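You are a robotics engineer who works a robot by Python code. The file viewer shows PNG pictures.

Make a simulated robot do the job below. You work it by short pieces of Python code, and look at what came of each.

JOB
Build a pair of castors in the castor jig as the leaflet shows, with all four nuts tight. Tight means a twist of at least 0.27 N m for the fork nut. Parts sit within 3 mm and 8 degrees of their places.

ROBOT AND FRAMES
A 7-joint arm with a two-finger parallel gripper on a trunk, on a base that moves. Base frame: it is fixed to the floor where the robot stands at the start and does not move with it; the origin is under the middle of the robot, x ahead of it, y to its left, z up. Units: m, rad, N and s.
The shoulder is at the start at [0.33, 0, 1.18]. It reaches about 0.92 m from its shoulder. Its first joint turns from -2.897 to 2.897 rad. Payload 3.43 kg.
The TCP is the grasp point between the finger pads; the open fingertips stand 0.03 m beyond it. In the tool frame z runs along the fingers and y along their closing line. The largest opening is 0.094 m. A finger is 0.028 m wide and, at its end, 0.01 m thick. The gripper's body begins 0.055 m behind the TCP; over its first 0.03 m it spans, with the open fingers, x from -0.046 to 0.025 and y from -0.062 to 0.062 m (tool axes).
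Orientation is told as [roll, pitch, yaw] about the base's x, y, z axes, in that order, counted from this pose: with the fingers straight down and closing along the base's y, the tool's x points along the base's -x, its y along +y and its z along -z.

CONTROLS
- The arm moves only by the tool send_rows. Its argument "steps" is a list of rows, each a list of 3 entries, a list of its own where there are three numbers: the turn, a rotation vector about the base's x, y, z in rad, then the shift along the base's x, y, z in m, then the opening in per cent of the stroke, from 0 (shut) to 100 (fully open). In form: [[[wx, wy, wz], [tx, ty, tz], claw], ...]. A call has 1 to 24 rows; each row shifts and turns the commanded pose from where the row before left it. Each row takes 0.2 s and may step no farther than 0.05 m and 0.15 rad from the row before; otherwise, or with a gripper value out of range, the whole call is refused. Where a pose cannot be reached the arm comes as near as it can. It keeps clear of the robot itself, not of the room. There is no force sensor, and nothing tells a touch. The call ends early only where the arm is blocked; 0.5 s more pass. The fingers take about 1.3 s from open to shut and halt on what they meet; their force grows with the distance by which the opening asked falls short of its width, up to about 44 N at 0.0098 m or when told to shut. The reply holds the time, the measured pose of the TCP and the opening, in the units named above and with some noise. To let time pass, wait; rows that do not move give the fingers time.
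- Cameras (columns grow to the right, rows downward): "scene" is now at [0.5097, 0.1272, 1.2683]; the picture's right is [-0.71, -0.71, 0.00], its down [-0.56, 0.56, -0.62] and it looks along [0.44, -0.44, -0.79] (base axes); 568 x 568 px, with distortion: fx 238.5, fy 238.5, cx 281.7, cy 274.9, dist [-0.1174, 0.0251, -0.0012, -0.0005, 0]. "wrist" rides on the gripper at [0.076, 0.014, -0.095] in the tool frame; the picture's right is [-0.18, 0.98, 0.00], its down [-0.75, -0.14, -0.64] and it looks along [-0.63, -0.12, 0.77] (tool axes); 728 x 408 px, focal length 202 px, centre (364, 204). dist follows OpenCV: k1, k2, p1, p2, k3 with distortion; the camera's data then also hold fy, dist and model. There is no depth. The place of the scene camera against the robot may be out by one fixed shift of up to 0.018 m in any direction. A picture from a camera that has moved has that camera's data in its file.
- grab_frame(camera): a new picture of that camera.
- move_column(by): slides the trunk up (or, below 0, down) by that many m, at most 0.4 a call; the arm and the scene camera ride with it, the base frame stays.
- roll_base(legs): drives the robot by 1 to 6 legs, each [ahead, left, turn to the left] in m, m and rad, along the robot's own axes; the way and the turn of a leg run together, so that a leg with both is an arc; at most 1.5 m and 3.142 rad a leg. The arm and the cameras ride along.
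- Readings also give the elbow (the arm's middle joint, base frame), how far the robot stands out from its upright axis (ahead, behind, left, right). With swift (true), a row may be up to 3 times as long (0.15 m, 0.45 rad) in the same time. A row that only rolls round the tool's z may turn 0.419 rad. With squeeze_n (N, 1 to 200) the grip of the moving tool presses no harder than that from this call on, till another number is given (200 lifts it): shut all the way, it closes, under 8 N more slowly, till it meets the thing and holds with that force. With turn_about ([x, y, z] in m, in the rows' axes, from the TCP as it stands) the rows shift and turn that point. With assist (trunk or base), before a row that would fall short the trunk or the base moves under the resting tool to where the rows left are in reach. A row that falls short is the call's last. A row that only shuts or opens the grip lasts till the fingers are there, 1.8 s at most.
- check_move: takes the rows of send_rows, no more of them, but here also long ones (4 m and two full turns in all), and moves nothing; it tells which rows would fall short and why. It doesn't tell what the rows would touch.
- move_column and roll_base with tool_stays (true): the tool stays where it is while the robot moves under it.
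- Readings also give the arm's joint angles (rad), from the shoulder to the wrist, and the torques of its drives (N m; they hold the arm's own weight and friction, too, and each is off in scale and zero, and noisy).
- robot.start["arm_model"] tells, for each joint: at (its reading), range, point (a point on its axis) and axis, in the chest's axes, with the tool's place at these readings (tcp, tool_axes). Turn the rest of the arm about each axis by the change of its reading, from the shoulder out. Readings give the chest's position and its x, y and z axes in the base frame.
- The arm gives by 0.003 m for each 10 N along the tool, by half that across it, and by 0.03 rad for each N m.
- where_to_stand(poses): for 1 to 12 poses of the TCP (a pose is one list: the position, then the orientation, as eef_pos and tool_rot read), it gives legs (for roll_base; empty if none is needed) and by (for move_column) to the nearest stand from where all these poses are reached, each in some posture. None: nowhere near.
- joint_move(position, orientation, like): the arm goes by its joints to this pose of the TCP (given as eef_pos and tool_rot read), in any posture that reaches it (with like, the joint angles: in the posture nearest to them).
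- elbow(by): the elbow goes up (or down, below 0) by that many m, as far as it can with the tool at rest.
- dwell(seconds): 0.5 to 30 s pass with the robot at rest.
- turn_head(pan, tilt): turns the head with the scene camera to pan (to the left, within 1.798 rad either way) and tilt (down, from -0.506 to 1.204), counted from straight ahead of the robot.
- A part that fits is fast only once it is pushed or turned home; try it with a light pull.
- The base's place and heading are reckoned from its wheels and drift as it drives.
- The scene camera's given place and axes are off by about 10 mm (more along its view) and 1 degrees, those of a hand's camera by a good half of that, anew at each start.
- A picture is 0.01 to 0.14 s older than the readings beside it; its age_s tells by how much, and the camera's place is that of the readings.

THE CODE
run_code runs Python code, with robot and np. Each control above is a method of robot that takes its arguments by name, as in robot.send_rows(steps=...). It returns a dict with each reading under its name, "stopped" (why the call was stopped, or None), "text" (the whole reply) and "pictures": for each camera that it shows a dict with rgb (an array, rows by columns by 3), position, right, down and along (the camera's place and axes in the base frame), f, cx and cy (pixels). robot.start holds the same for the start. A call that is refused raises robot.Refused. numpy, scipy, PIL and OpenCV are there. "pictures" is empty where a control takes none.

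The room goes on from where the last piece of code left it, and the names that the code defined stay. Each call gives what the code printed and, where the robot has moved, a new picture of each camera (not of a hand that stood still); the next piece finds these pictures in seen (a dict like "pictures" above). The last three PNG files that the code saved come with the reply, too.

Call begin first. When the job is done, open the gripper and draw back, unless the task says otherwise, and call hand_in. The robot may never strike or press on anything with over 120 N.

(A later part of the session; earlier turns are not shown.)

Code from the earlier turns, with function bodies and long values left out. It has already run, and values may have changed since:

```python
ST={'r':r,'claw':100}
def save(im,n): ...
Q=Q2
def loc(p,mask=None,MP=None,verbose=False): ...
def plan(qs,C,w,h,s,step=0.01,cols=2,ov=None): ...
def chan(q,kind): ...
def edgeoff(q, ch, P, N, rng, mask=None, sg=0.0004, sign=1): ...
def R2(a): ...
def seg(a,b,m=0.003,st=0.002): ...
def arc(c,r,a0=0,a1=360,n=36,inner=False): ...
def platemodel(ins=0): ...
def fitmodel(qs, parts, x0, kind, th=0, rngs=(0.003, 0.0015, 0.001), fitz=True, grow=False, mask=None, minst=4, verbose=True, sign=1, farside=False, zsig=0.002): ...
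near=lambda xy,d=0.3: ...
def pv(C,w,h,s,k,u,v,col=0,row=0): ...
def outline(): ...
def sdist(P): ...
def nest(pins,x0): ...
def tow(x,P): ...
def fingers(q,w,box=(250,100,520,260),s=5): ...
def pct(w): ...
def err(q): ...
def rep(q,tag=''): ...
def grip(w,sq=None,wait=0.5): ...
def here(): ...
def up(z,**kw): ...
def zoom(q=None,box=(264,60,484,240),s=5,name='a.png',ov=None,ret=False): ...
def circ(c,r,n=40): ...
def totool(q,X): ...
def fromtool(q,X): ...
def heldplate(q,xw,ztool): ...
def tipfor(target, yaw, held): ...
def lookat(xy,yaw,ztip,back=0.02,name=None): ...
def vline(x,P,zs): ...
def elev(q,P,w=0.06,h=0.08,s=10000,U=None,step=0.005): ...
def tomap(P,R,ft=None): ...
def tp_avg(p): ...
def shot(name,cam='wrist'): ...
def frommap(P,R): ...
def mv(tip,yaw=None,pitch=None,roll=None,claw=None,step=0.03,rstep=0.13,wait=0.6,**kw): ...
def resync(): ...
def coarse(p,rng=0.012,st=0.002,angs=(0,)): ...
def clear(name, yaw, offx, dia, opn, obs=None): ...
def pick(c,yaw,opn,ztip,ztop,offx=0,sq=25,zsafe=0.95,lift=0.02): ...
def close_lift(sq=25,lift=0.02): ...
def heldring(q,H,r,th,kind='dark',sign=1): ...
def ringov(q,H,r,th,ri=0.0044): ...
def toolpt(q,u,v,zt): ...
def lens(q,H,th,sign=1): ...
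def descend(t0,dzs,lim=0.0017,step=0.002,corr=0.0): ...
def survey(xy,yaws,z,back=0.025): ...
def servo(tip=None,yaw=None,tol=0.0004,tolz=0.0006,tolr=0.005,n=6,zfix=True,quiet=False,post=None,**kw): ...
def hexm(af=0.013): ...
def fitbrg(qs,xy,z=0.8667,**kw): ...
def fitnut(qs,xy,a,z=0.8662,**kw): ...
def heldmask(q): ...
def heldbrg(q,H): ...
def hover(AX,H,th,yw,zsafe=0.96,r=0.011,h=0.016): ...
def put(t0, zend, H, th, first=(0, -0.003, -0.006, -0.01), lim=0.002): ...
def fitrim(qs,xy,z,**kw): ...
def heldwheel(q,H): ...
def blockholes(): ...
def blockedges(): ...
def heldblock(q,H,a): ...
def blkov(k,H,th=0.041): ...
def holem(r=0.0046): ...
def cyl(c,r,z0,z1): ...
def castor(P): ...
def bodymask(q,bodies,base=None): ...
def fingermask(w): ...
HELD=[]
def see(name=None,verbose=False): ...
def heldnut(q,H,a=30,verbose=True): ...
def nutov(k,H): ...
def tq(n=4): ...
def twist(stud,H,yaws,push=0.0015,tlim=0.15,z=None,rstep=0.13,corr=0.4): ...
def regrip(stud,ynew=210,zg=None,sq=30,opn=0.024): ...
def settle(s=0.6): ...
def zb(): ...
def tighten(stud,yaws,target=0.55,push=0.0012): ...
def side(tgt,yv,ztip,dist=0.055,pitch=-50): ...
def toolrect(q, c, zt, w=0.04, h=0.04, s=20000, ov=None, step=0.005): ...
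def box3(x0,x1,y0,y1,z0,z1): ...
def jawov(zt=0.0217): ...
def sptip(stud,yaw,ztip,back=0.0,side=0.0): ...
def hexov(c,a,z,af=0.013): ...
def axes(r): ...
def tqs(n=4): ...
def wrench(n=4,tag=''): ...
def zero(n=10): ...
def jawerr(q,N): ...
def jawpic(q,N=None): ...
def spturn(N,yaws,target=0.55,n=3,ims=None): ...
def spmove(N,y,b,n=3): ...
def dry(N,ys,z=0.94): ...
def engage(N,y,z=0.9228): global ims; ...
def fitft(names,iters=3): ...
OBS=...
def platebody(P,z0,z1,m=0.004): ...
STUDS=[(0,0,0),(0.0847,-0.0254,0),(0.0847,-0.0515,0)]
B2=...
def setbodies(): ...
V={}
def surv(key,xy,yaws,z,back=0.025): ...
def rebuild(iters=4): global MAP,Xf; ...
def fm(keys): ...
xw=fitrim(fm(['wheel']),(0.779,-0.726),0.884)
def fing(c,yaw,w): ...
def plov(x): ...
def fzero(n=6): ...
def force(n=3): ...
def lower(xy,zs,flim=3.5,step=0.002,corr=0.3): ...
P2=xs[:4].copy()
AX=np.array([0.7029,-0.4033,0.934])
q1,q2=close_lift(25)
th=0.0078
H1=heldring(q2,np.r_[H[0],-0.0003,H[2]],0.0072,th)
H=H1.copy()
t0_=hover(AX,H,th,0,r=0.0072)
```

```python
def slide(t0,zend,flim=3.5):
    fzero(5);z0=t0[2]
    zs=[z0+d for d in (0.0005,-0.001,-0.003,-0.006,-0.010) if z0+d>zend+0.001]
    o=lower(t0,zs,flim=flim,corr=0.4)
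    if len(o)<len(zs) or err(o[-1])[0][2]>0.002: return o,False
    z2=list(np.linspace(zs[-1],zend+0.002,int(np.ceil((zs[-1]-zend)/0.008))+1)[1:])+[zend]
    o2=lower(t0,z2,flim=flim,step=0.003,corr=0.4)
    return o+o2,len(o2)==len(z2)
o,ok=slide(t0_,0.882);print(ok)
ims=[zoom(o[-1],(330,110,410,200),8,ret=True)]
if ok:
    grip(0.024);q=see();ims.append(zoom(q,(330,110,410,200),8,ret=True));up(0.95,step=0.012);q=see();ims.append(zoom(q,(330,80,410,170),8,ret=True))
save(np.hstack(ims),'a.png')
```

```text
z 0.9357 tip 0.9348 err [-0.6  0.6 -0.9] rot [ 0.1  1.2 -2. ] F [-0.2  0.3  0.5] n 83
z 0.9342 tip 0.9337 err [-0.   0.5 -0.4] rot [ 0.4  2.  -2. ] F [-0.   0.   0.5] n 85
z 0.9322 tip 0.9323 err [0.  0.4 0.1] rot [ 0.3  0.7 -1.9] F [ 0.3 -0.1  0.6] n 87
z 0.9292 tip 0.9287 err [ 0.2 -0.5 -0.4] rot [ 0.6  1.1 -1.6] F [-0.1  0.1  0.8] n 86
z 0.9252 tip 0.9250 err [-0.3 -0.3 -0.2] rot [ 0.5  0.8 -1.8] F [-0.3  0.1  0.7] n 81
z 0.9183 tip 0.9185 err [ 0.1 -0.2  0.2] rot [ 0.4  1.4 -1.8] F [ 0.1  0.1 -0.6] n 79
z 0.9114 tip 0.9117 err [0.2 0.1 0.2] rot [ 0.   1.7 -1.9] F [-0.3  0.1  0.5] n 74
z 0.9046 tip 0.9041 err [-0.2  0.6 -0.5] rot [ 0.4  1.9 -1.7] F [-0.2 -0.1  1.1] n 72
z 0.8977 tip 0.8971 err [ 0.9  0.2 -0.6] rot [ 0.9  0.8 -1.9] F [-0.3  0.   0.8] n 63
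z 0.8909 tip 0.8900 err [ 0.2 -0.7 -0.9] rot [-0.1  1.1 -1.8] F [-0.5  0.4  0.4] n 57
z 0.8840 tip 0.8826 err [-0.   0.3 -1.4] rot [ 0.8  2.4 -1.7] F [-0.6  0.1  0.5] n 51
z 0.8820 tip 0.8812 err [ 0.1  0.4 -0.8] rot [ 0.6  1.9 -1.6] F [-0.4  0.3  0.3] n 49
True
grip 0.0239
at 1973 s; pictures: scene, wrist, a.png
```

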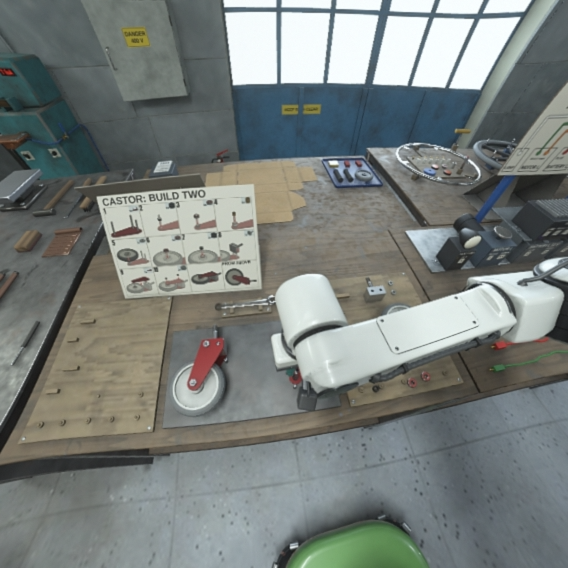

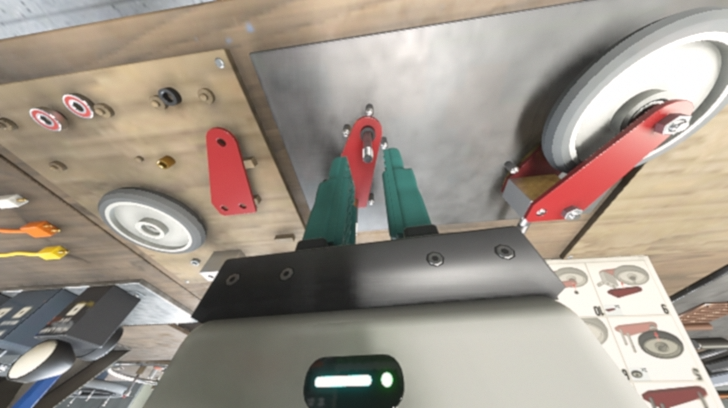

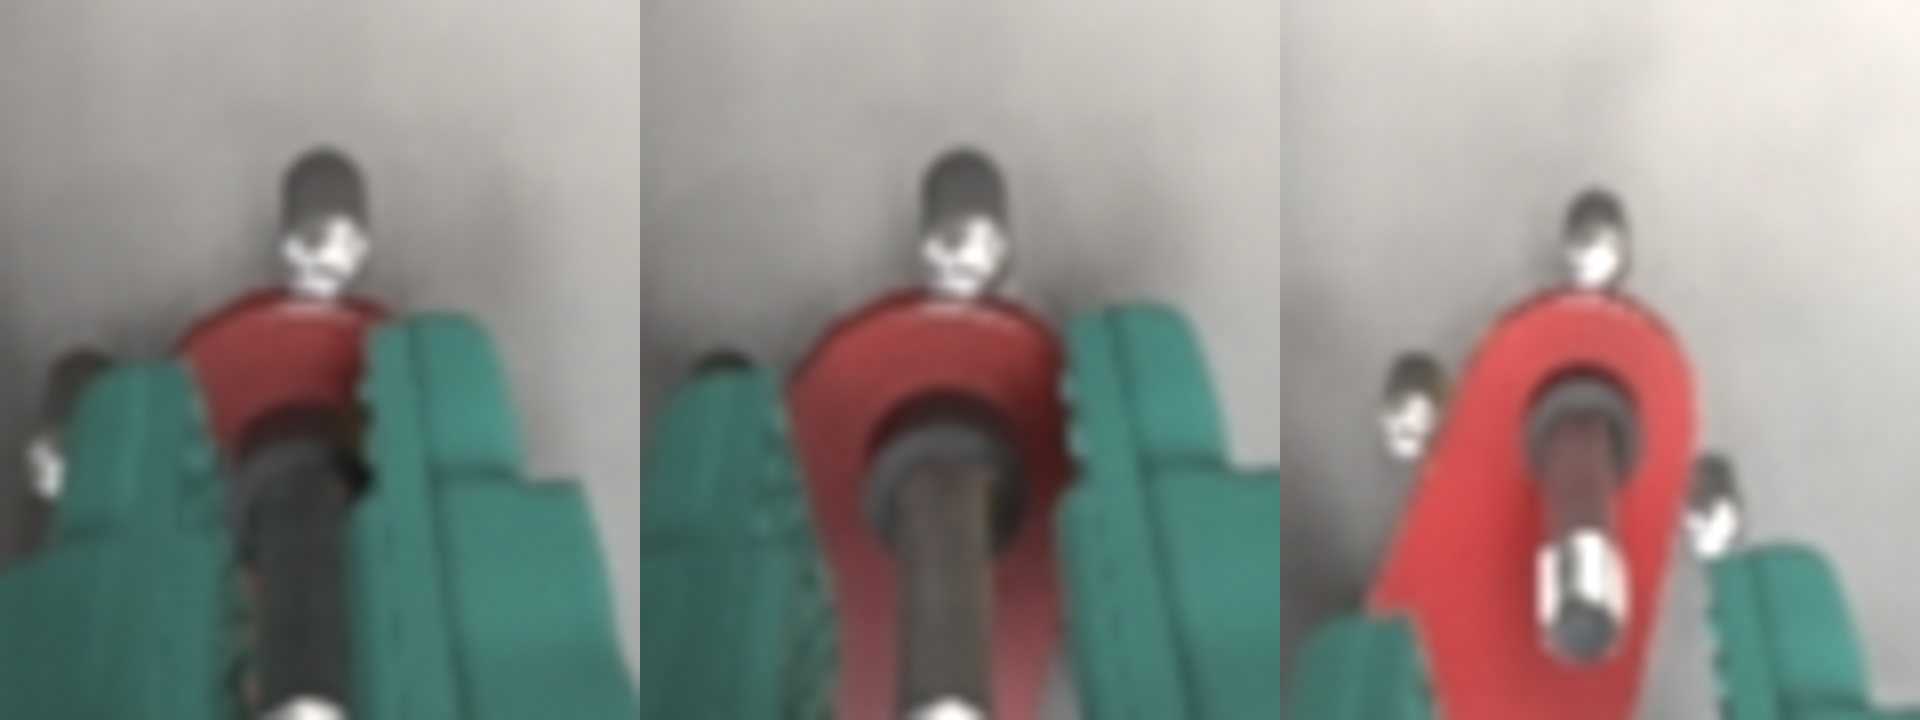

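```python
del OBS['sp2']
q0=pick(OBS['b1'],65,0.034,0.8615,0.867)
q1,q2=close_lift(25)
th=0.007;H=totool(q1,[*OBS['b1'][:2],0.867])[0];print(H)
H1=heldbrg(q2,np.r_[H[0],-0.0003,H[2]]);print(H1)
save(np.hstack([zoom(k,(330,110,410,200),8,ov=ringov(k,H1,0.011,th),ret=True) for k in (q1,q2)]),'b.png')
if abs(H1[1]+0.0003)<0.0005 and abs(H1[0]-H[0])<0.001 and 0.020<ST['r']['gripper_width']<0.0225:
    H=H1.copy();H[1]=(H[1]-0.0003)/2;t0_=hover(AX,H,th,0)
```

```text
servo1 n767 n 19 tip [ 0.6308 -0.6759  0.8874] err [0.38 0.2  0.36] rot [ 4.7 -4.4  2.4] sd [0.18 0.21 0.27] w 0.0337
servo1 n769 n 16 tip [ 0.6302 -0.6759  0.8711] err [-0.2   0.18  0.13] rot [-0.2  1.5 -3.2] sd [0.21 0.23 0.29] w 0.0337
servo2 n772 n 16 tip [ 0.631  -0.6764  0.861 ] err [ 0.65 -0.32 -0.51] rot [-0.2  2.  -4. ] sd [0.22 0.23 0.28] w 0.0337
grip 0.0208
shut n773 n 18 tip [ 0.6308 -0.6765  0.8614] err [ 0.4  -0.37 -0.1 ] rot [-0.2  1.7  1.2] sd [0.21 0.23 0.28] w 0.0208
lifted n774 n 19 tip [ 0.6294 -0.6767  0.8824] err [-1.02 -0.59  0.92] rot [0.2 2.4 1.2] sd [0.19 0.21 0.26] w 0.0208
[-0.0002  0.0005  0.0244]
fit [ 0.6297 -0.6769  0.888 ] ang -0.00 grow -0.00 n 81 med 0.17 parts [0.0, -0.2]
[ 0.     -0.0004  0.0244]
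servo1 n776 n 84 tip [ 0.7031 -0.403   0.9511] err [ 0.11 -0.09 -0.25] rot [-1.1 -2.4 -2.8] sd [0.12 0.16 0.12] w 0.0208
servo1 n778 n 82 tip [ 0.7026 -0.4032  0.9383] err [-0.32 -0.21 -0.06] rot [-0.8 -2.6 -2.7] sd [0.11 0.16 0.11] w 0.0208
at 1997 s; pictures: scene, wrist, b.png, a.png
```

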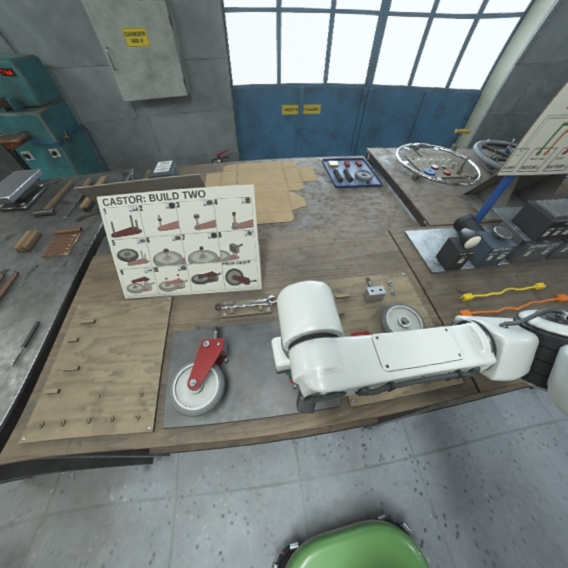

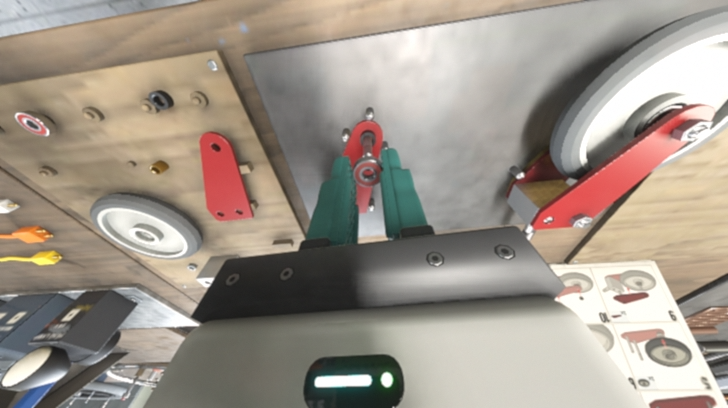

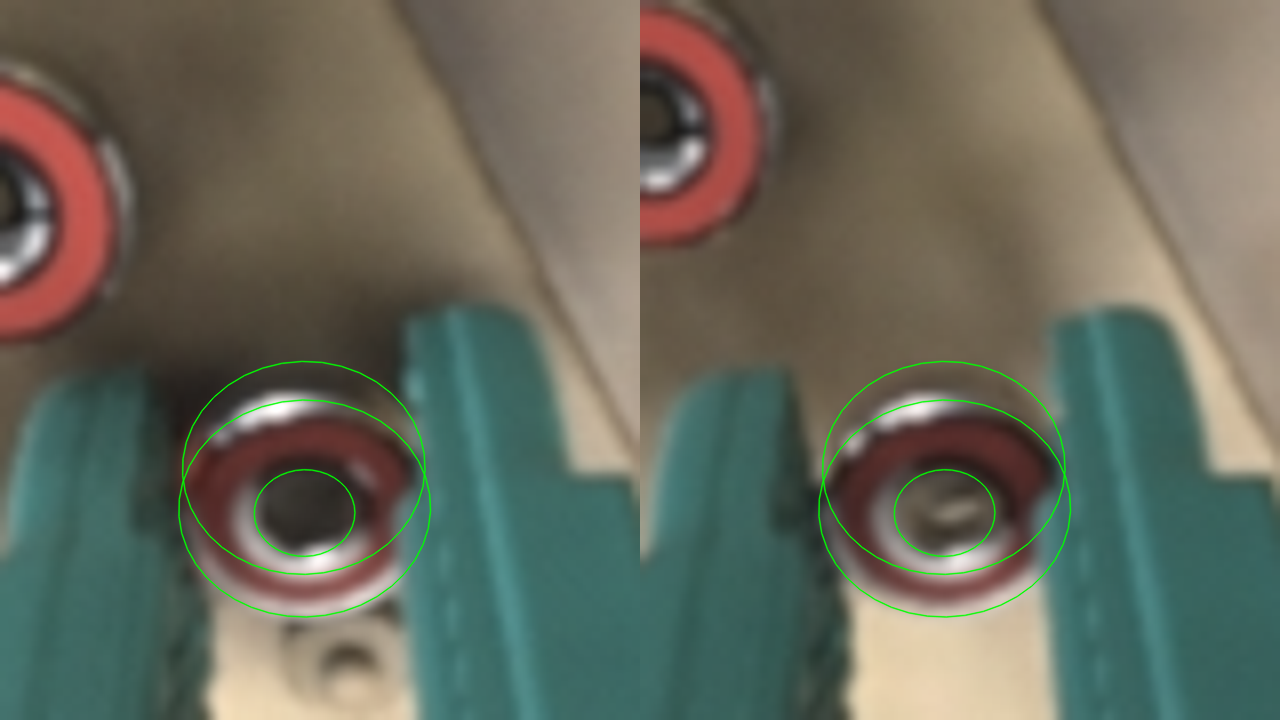

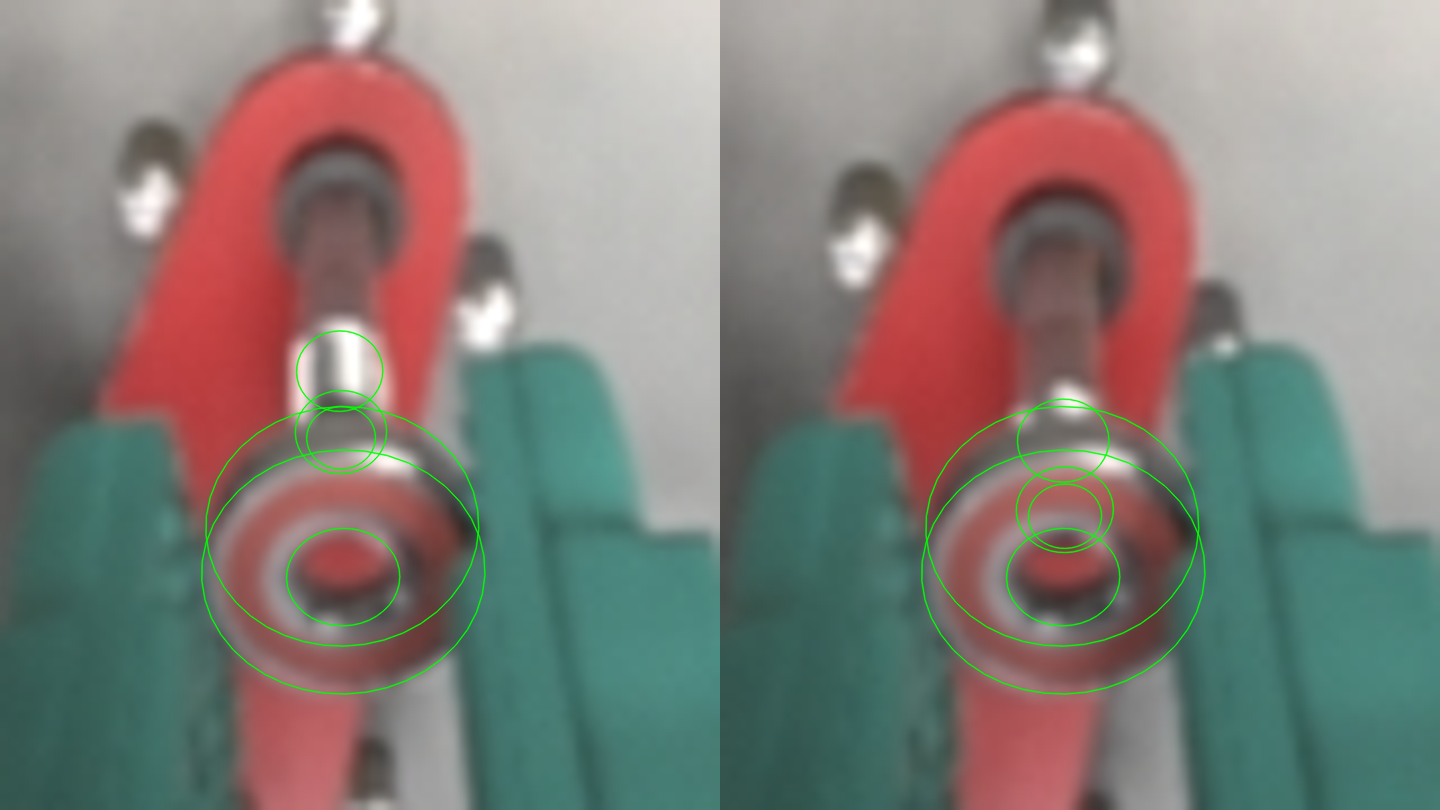

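```python
o,ok=slide(t0_,0.8862);print(ok)
ims=[zoom(o[-1],(330,110,410,200),7,ret=True)]
if ok:
    grip(0.032);q=see();ims.append(zoom(q,(330,110,410,200),7,ret=True));up(0.95,step=0.012);q=see();ims.append(zoom(q,(330,80,410,170),7,ret=True))
save(np.hstack(ims),'a.png')
```

```text
z 0.9359 tip 0.9357 err [-0.3 -0.1 -0.2] rot [-0.3  1.  -2.8] F [ 0.2 -0.5 -0.7] n 84
z 0.9344 tip 0.9344 err [-0.2 -0.1 -0. ] rot [-0.5  0.8 -2.6] F [-0.1  0.  -0. ] n 84
z 0.9324 tip 0.9322 err [-0.6  0.  -0.2] rot [-0.4  1.3 -2.9] F [-0.3  0.   1. ] n 81
z 0.9294 tip 0.9292 err [-0.4 -0.  -0.2] rot [-0.1  1.  -2.4] F [ 0.4  0.1 -0.9] n 84
z 0.9254 tip 0.9244 err [ 0.1  0.3 -1. ] rot [-0.5  1.3 -2.6] F [-0.1 -0.3  0.2] n 79
z 0.9180 tip 0.9172 err [ 0.7  0.4 -0.7] rot [-1.2  0.6 -2.8] F [-0.4  0.   0.3] n 78
z 0.9105 tip 0.9107 err [-0.2 -0.6  0.2] rot [-0.4  1.1 -2.7] F [ 0.   0.1 -0.4] n 74
z 0.9031 tip 0.9032 err [-0.1  0.8  0.1] rot [-0.6  0.7 -2.7] F [-0.2 -0.1  0.4] n 69
z 0.8956 tip 0.8951 err [ 0.4  0.  -0.6] rot [-1.   1.2 -3. ] F [-0.7 -0.   1.1] n 60
z 0.8882 tip 0.8879 err [ 0.2 -0.1 -0.3] rot [-0.3  1.4 -3. ] F [ 0.1 -0.1 -0.9] n 56
z 0.8862 tip 0.8859 err [-0.2  0.4 -0.3] rot [-1.4  2.2 -2.9] F [ 0.1  0.2 -1.6] n 52
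True
grip 0.0318
at 2023 s; pictures: scene, wrist, a.png
```

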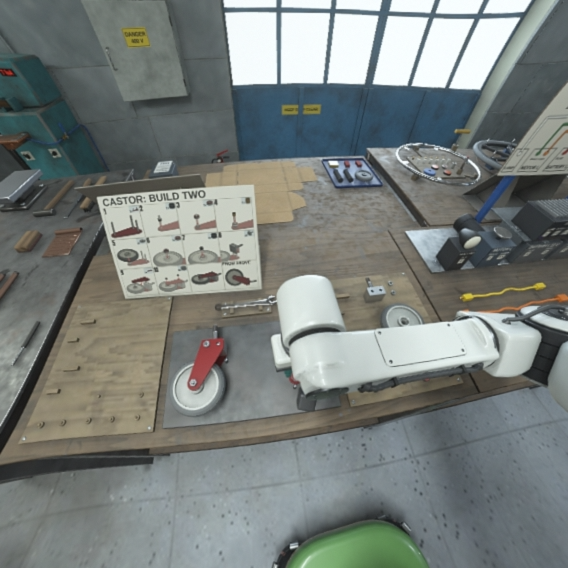

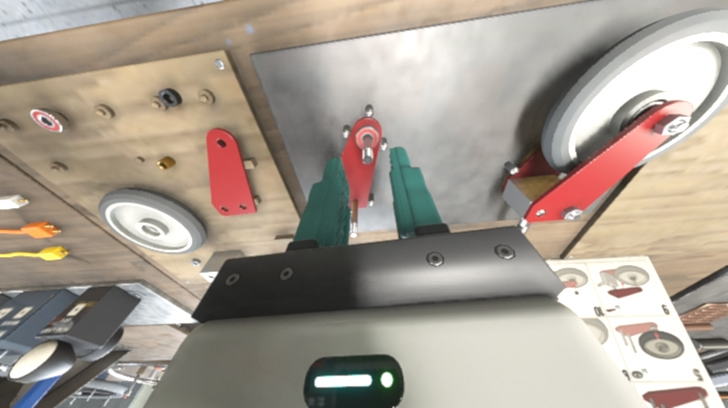

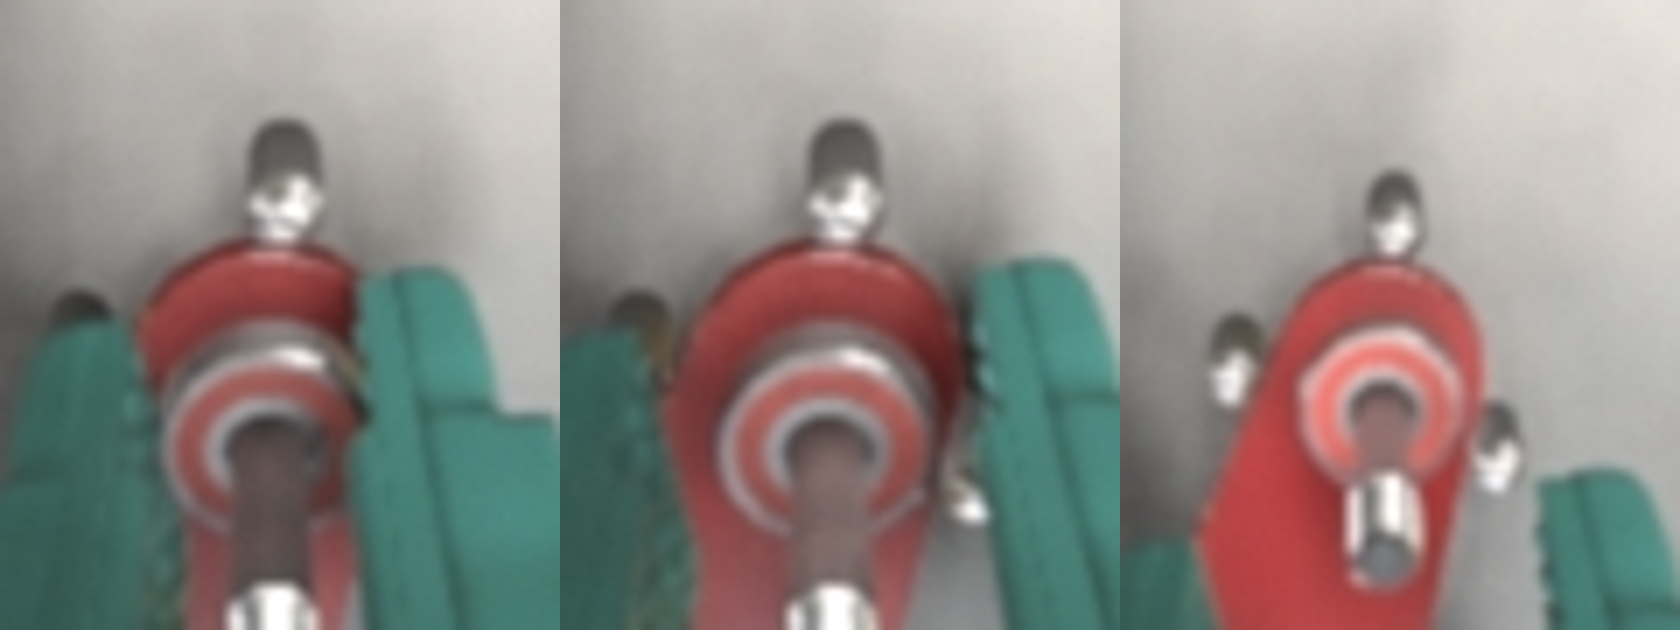

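```python
del OBS['b1']
q0=pick(OBS['sleeve'],75,0.025,0.8620,0.8715)
q1,q2=close_lift(25)
th=0.0112;H=totool(q1,[*OBS['sleeve'][:2],0.8712])[0];print(H)
H1=heldring(q2,np.r_[H[0],-0.0003,H[2]],0.006,th,kind='yel');print(H1)
save(np.hstack([zoom(k,(330,110,410,200),8,ov=ringov(k,np.r_[H[0],-0.0003,H[2]],0.006,th),ret=True) for k in (q1,q2)]),'b.png')
if 0.0105<ST['r']['gripper_width']<0.0125:
    H[1]=-0.0003;t0_=hover(AX,H,th,0,r=0.006)
```

```text
servo1 n793 n 22 tip [ 0.6987 -0.6411  0.8912] err [-0.11 -0.58 -0.33] rot [-1.3 -1.2  0.1] sd [0.12 0.2  0.18] w 0.0253
servo3 n797 n 21 tip [ 0.6996 -0.6404  0.8749] err [ 0.79  0.12 -0.64] rot [-0.9 -1.3 -0.2] sd [0.12 0.18 0.17] w 0.0253
servo1 n799 n 16 tip [ 0.6989 -0.6408  0.8624] err [ 0.13 -0.35  0.38] rot [-1.3 -1.4 -0.8] sd [0.13 0.2  0.17] w 0.0253
grip 0.0108
shut n800 n 18 tip [ 0.6986 -0.6408  0.8626] err [-0.23 -0.25  0.61] rot [-0.8 -0.2 -0.9] sd [0.12 0.2  0.16] w 0.0108
lifted n801 n 28 tip [ 0.6987 -0.6408  0.8823] err [-0.09 -0.31  0.3 ] rot [-1.  -2.2 -1. ] sd [0.11 0.17 0.15] w 0.0108
[-0.0003 -0.0002  0.0214]
fit [ 0.6987 -0.6403  0.8909] ang 0.00 grow -0.00 n 25 med 0.11 parts [-0.0]
[-0.0005  0.0001  0.0214]
servo2 n804 n 95 tip [ 0.7022 -0.4029  0.9524] err [-0.4   0.1  -0.25] rot [-0.  -3.9 -0.3] sd [0.12 0.15 0.11] w 0.0108
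servo0 n805 n 91 tip [ 0.7027 -0.4028  0.9392] err [ 0.14  0.16 -0.44] rot [ 0.1 -3.7 -0.2] sd [0.11 0.15 0.11] w 0.0108
at 2048 s; pictures: scene, wrist, b.png, a.png
```

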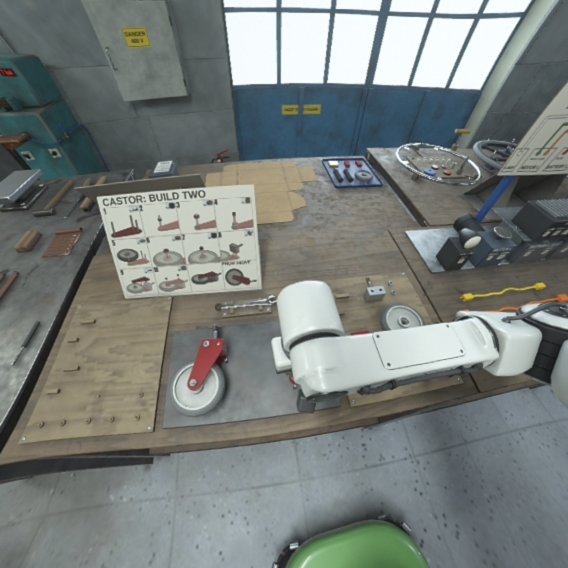

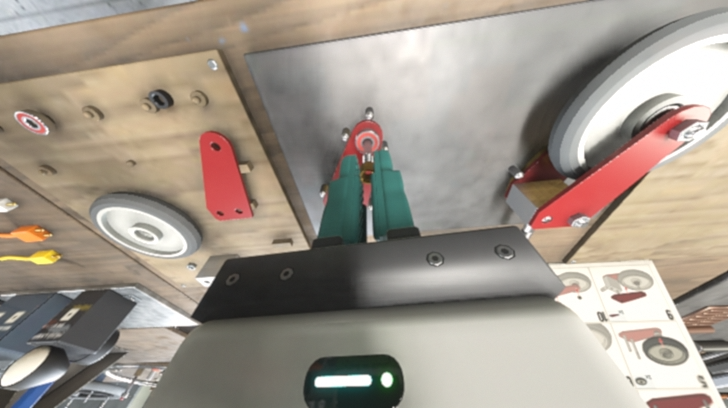

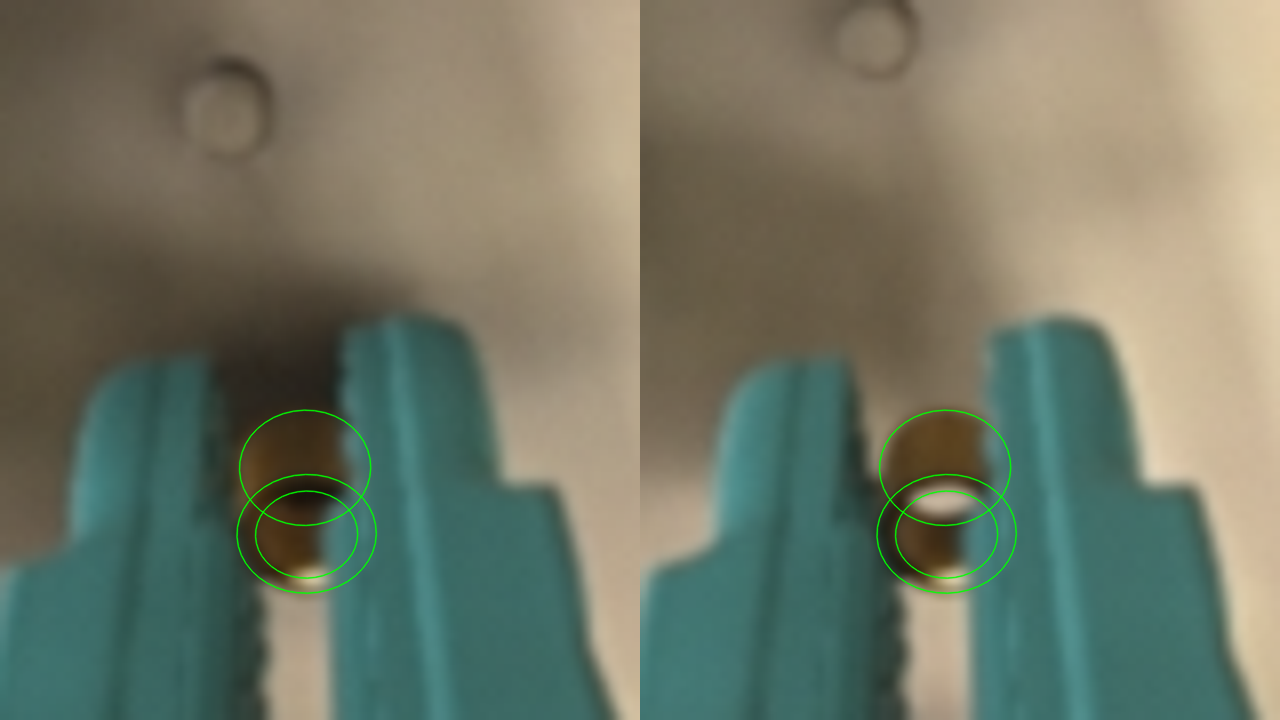

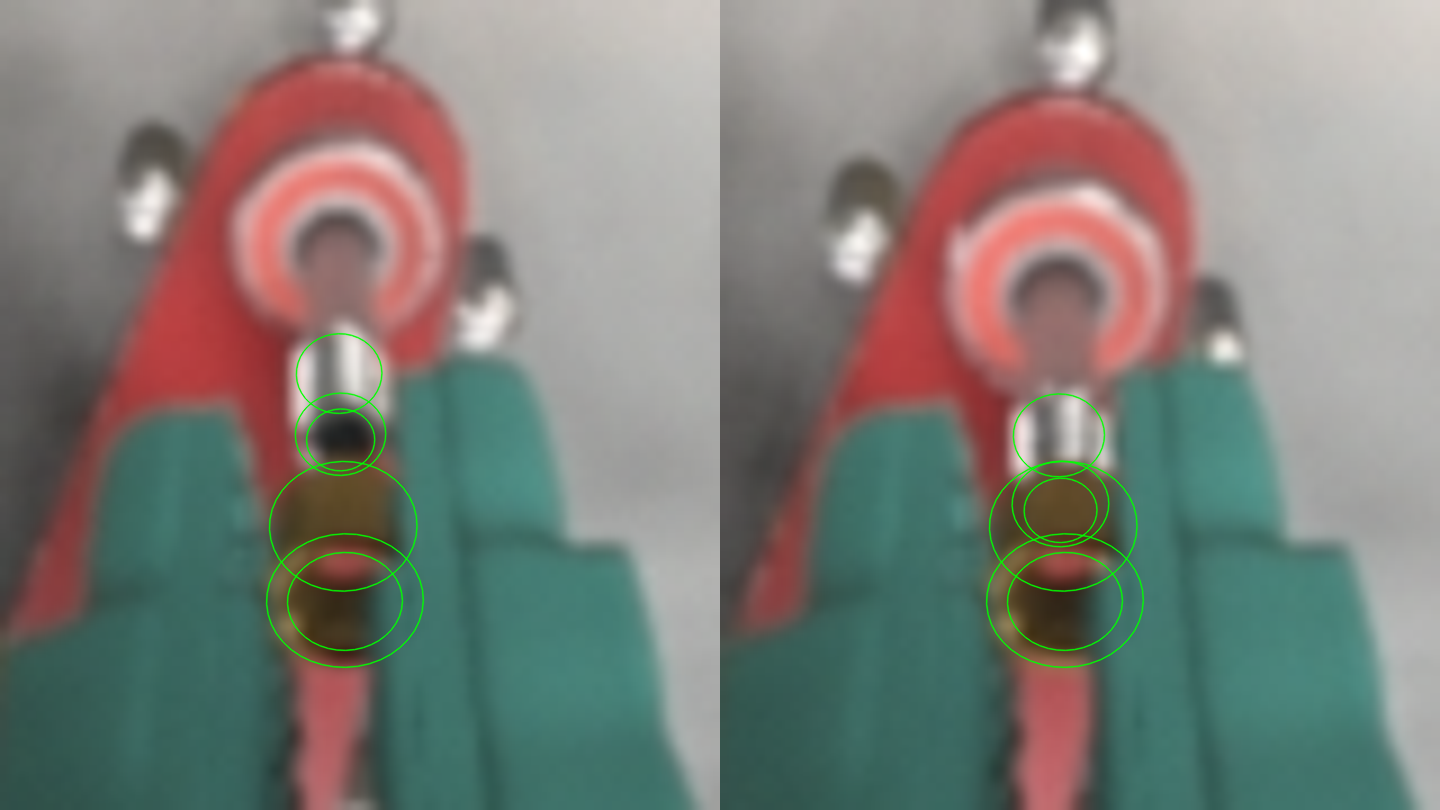

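```python
o,ok=slide(t0_,0.8946);print(ok)
ims=[zoom(o[-1],(330,110,410,200),7,ret=True)]
if ok:
    grip(0.024);q=see();ims.append(zoom(q,(330,110,410,200),7,ret=True));up(0.95,step=0.012);q=see();ims.append(zoom(q,(330,80,410,170),7,ret=True))
save(np.hstack(ims),'a.png')
```

```text
z 0.9371 tip 0.9365 err [-0.5 -0.5 -0.6] rot [ 0.5 -4.1 -0.1] F [ 0.3  0.1 -0.4] n 90
z 0.9356 tip 0.9351 err [ 0.2 -0.2 -0.5] rot [ 0.1 -4.  -0.2] F [-1.  -0.3  0.6] n 88
z 0.9336 tip 0.9330 err [ 0.5 -0.4 -0.6] rot [ 0.2 -3.5 -0.1] F [-0.2 -0.   0.4] n 89
z 0.9306 tip 0.9297 err [ 0.3 -0.2 -0.9] rot [ 0.1 -4.3 -0.2] F [-0.3  0.2  0.2] n 91
z 0.9266 tip 0.9255 err [-0.1  0.3 -1.1] rot [-0.4 -3.5 -0.3] F [-0.3  0.1  0.7] n 87
z 0.9206 tip 0.9195 err [ 0.7  0.3 -1.1] rot [ 0.  -4.1 -0. ] F [-0.   0.2 -0.6] n 86
z 0.9146 tip 0.9139 err [ 0.   0.4 -0.8] rot [ 0.2 -3.8 -0.1] F [-0.7  0.1  1.5] n 81
z 0.9086 tip 0.9080 err [-0.3 -0.4 -0.6] rot [ 0.7 -3.8  0.2] F [-1.5 -0.3  2. ] n 80
z 0.9026 tip 0.9029 err [-0.6 -0.1  0.3] rot [-0.2 -6.2 -0.7] F [-3.3  0.2  0.2] n 75
z 0.8966 tip 0.8965 err [-0.1 -0.  -0.1] rot [ 0.3 -4.2  0.1] F [-1.   0.3  1.9] n 68
z 0.8946 tip 0.8942 err [ 0.1 -0.  -0.4] rot [ 0.2 -3.5 -0.2] F [-1.   0.1  1.3] n 68
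True
grip 0.0243
at 2074 s; pictures: scene, wrist, a.png
```

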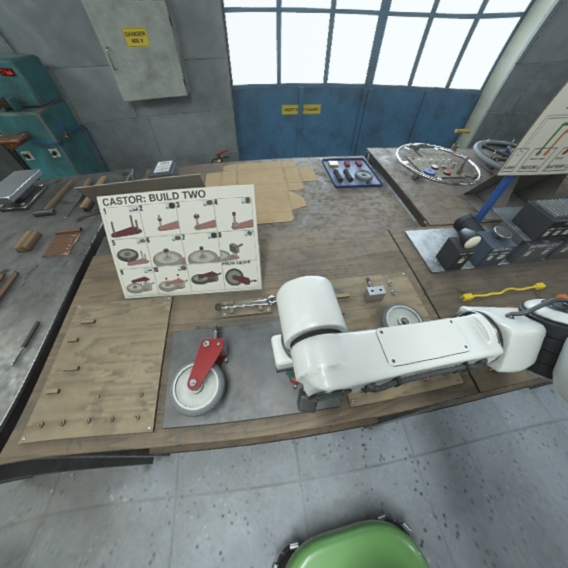

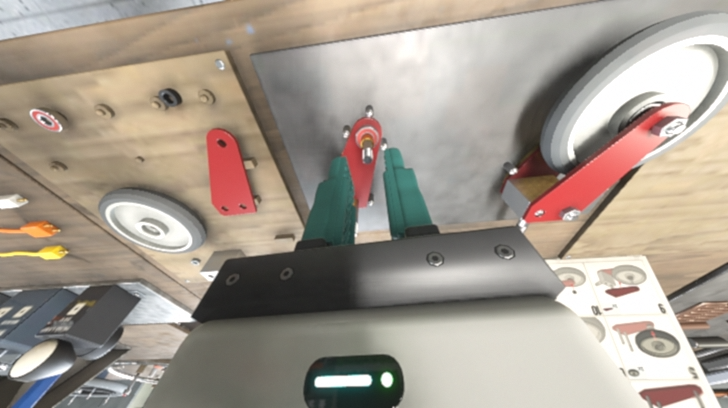

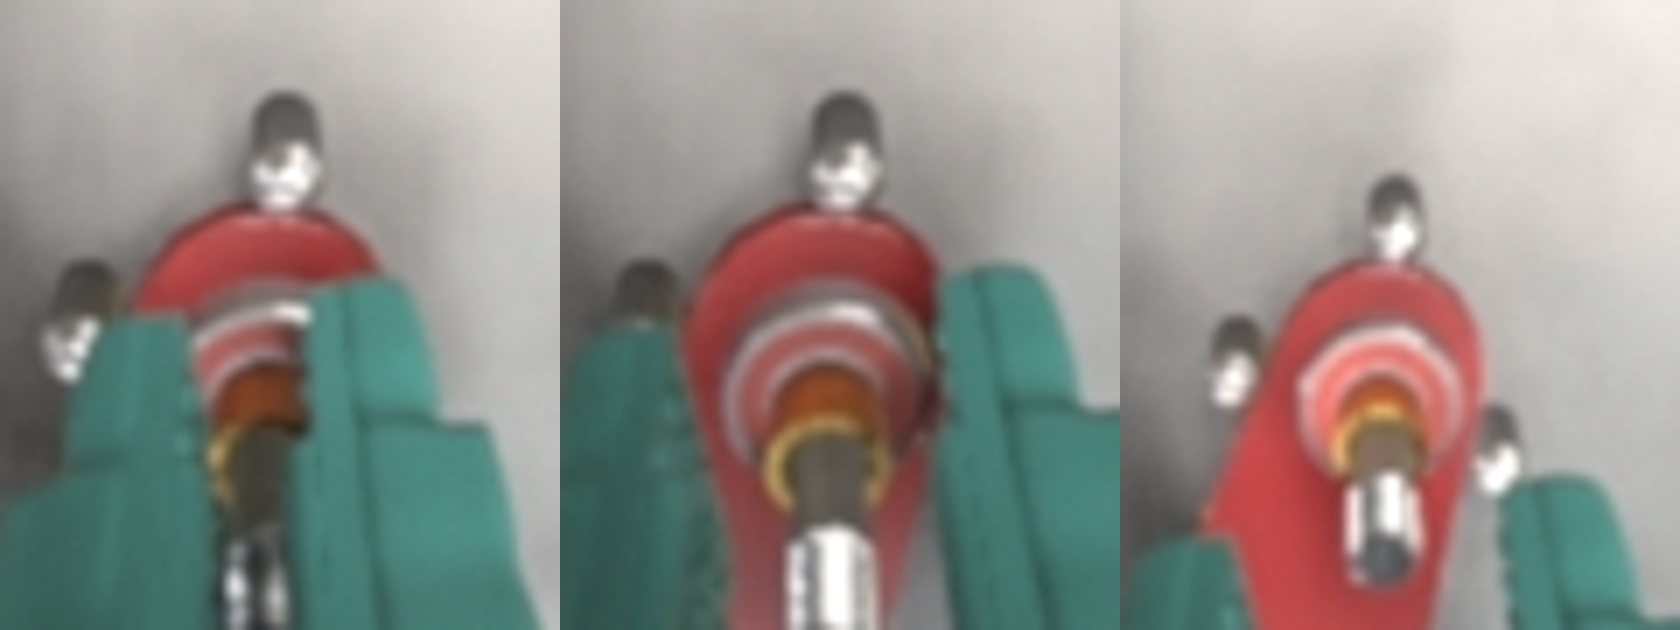

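```python
del OBS['sleeve']
B2['nest']+=[cyl(AX,0.012,0.876,0.903)];setbodies()
V['nest3']=[q['name'] for q in survey((0.735,-0.42),[-40,10,70],0.955)]
xs=fitmodel(fm(['nest3']),platemodel(-0.0003),P2,'red',th=0.004,fitz=False)
qs=[Q[k] for k in V['nest3']];S=tow(xs[:4],STUDS);print(S)
save(plan(qs,AX,0.02,0.02,15000,0.005,cols=3,ov=[circ(AX,0.003)]),'b.png')
cw=xw[:2];yw_=90
mv([cw[0],cw[1],0.96],yw_,claw=pct(0.047),wait=0)
q0=pick(cw,yw_,0.047,0.8785,0.8855)
q1,q2=close_lift(38,0.02)
H=totool(q1,[*cw,0.8855])[0];print(H)
H1=heldwheel(q1,H);H2=heldwheel(q2,H);print(H1,H2)
save(np.hstack([zoom(k,(270,70,470,250),4,ov=[circ(fromtool(k,H2)[0],r) for r in (0.017,0.011)]+[circ(fromtool(k,H2+[0,0,0.0016])[0],0.0502,60)],ret=True) for k in (q1,q2)]),'a.png')
```

```text
n819 n 92 tip [ 0.7534 -0.436   0.9545] err [-0.73  0.08 -0.51] rot [-0.5  1.3 -2.1] sd [0.11 0.13 0.11] w 0.0243
 n820 n 60 tip [ 0.7592 -0.4147  0.9547] err [-0.44  0.91 -0.31] rot [-6.   0.1 -3.8] sd [0.13 0.17 0.14] w 0.0243
 n821 n 119 tip [ 0.7429 -0.3971  0.9537] err [-0.64 -0.58 -1.35] rot [-4.7  2.8 -5.4] sd [0.1  0.15 0.1 ] w 0.0243
fit [ 0.7026 -0.4034  0.8766] ang -2.53 grow 0.00 n 305 med 0.11 parts [-0.01, 0.39, 0.01, 0.01, 0.1]
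[[ 0.7026 -0.4034  0.8766]
 [ 0.7861 -0.4325  0.8766]
 [ 0.785  -0.4586  0.8766]]
servo1 n823 n 174 tip [ 0.78   -0.724   0.9052] err [ 0.22  0.39 -0.29] rot [1.7 1.7 0.5] sd [0.08 0.1  0.06] w 0.0472
servo1 n825 n 139 tip [ 0.7796 -0.7246  0.8891] err [-0.12 -0.16 -0.42] rot [2.  1.9 0.8] sd [0.08 0.1  0.06] w 0.0472
servo2 n828 n 113 tip [ 0.7799 -0.7247  0.879 ] err [ 0.09 -0.31  0.52] rot [1.7 1.8 0.8] sd [0.08 0.1  0.06] w 0.0472
grip 0.033
shut n829 n 115 tip [ 0.7798 -0.7247  0.8784] err [ 0.07 -0.25 -0.06] rot [-0.4  2.7  0.7] sd [0.08 0.09 0.06] w 0.033
lifted n830 n 166 tip [ 0.7798 -0.7252  0.8984] err [ 0.04 -0.73 -0.12] rot [1.4 1.7 0.1] sd [0.07 0.1  0.06] w 0.033
[-0.0002  0.0001  0.0229]
fit [ 0.7801 -0.724   0.8839] ang 0.00 grow -0.00 n 86 med 0.00 parts [-0.0]
fit [ 0.78   -0.7245  0.9038] ang 0.00 grow 0.00 n 86 med 0.01 parts [-0.0]
[-0.0007 -0.0002  0.0229] [-0.0007 -0.0002  0.0229]
at 2099 s; pictures: scene, wrist, b.png, a.png
```

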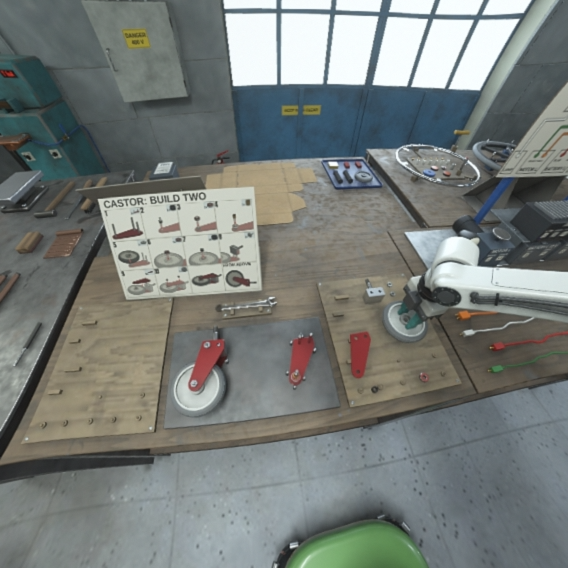

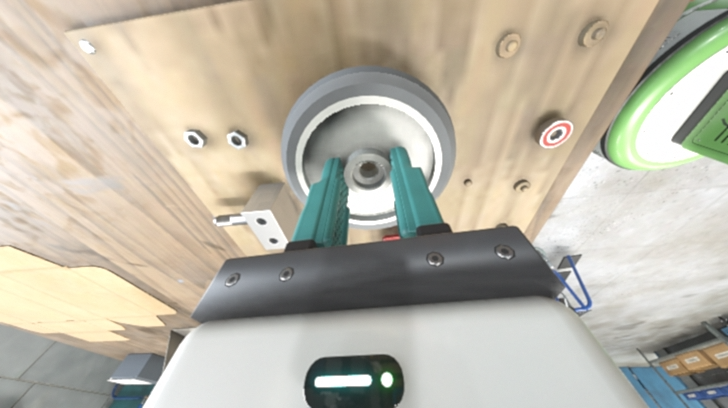

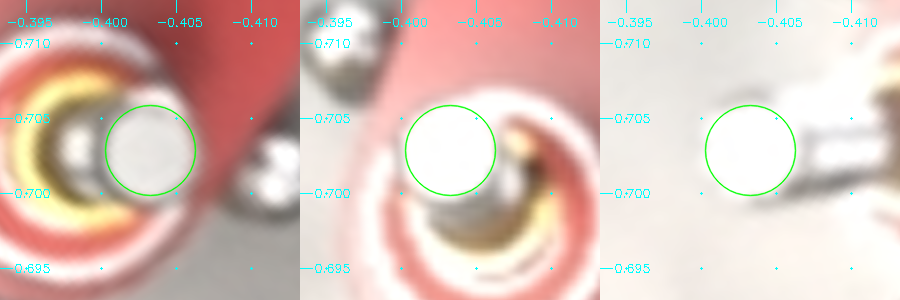

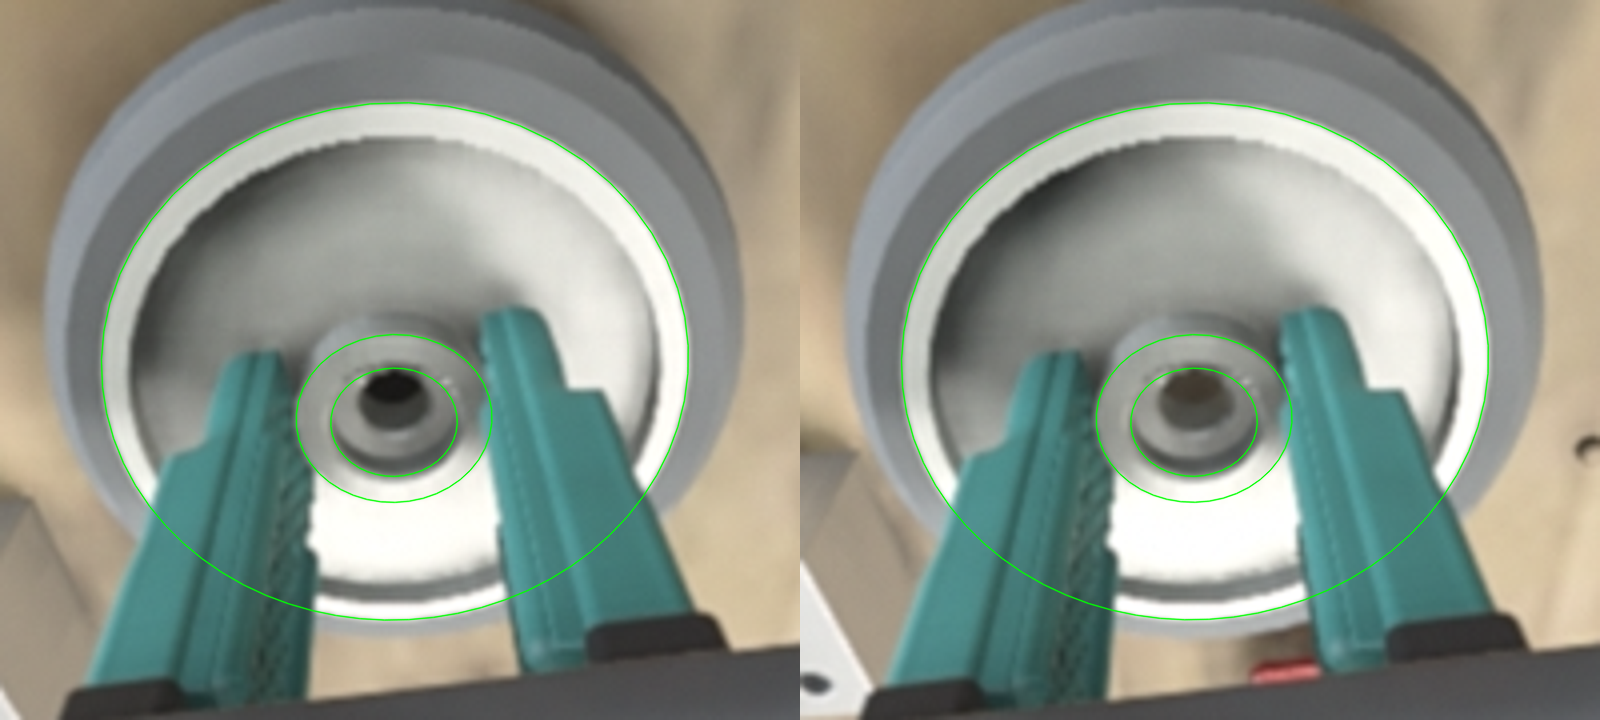

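```python
AX[:2]=(0.7027,-0.4034);P2=xs[:4].copy()
H=np.array([-0.0004,-0.0002,0.0229]);th=0.0255
HELD[:]=[totool(q2,cyl(fromtool(q2,H)[0],0.0605,fromtool(q2,H)[0][2]-0.026,fromtool(q2,H)[0][2]))]
del B2['wheel'];setbodies()
up(0.98,step=0.015,wait=0)
t0_=tipfor(AX+[0,0,th],70,H);print(t0_)
mv([t0_[0],t0_[1],0.98],70,step=0.02,rstep=0.08)
q=servo(t0_+[0,0,0.012],70,n=4,step=0.008)
q=servo(t0_+[0,0,0.003],70,step=0.004,tolr=0.004)
print(heldwheel(q,H))
save(zoom(q,(310,110,430,220),8,ov=[circ(fromtool(q,H)[0],r) for r in (0.017,0.011)]+[circ(AX,0.003)],ret=True),'a.png')
```

```text
[ 0.7024 -0.4037  0.9524]
servo3 n834 n 68 tip [ 0.7025 -0.4034  0.9646] err [0.09 0.33 0.22] rot [ 4.5  3.9 -2. ] sd [0.24 0.21 0.32] w 0.033
servo5 n840 n 62 tip [ 0.7019 -0.404   0.9568] err [-0.48 -0.32  1.37] rot [ 0.2  2.2 -1.7] sd [0.25 0.21 0.32] w 0.033
fit [ 0.7022 -0.4034  0.9623] ang -0.00 grow 0.00 n 83 med 0.08 parts [0.08]
[-0.0007 -0.0001  0.0229]
at 2117 s; pictures: scene, wrist, a.png
```

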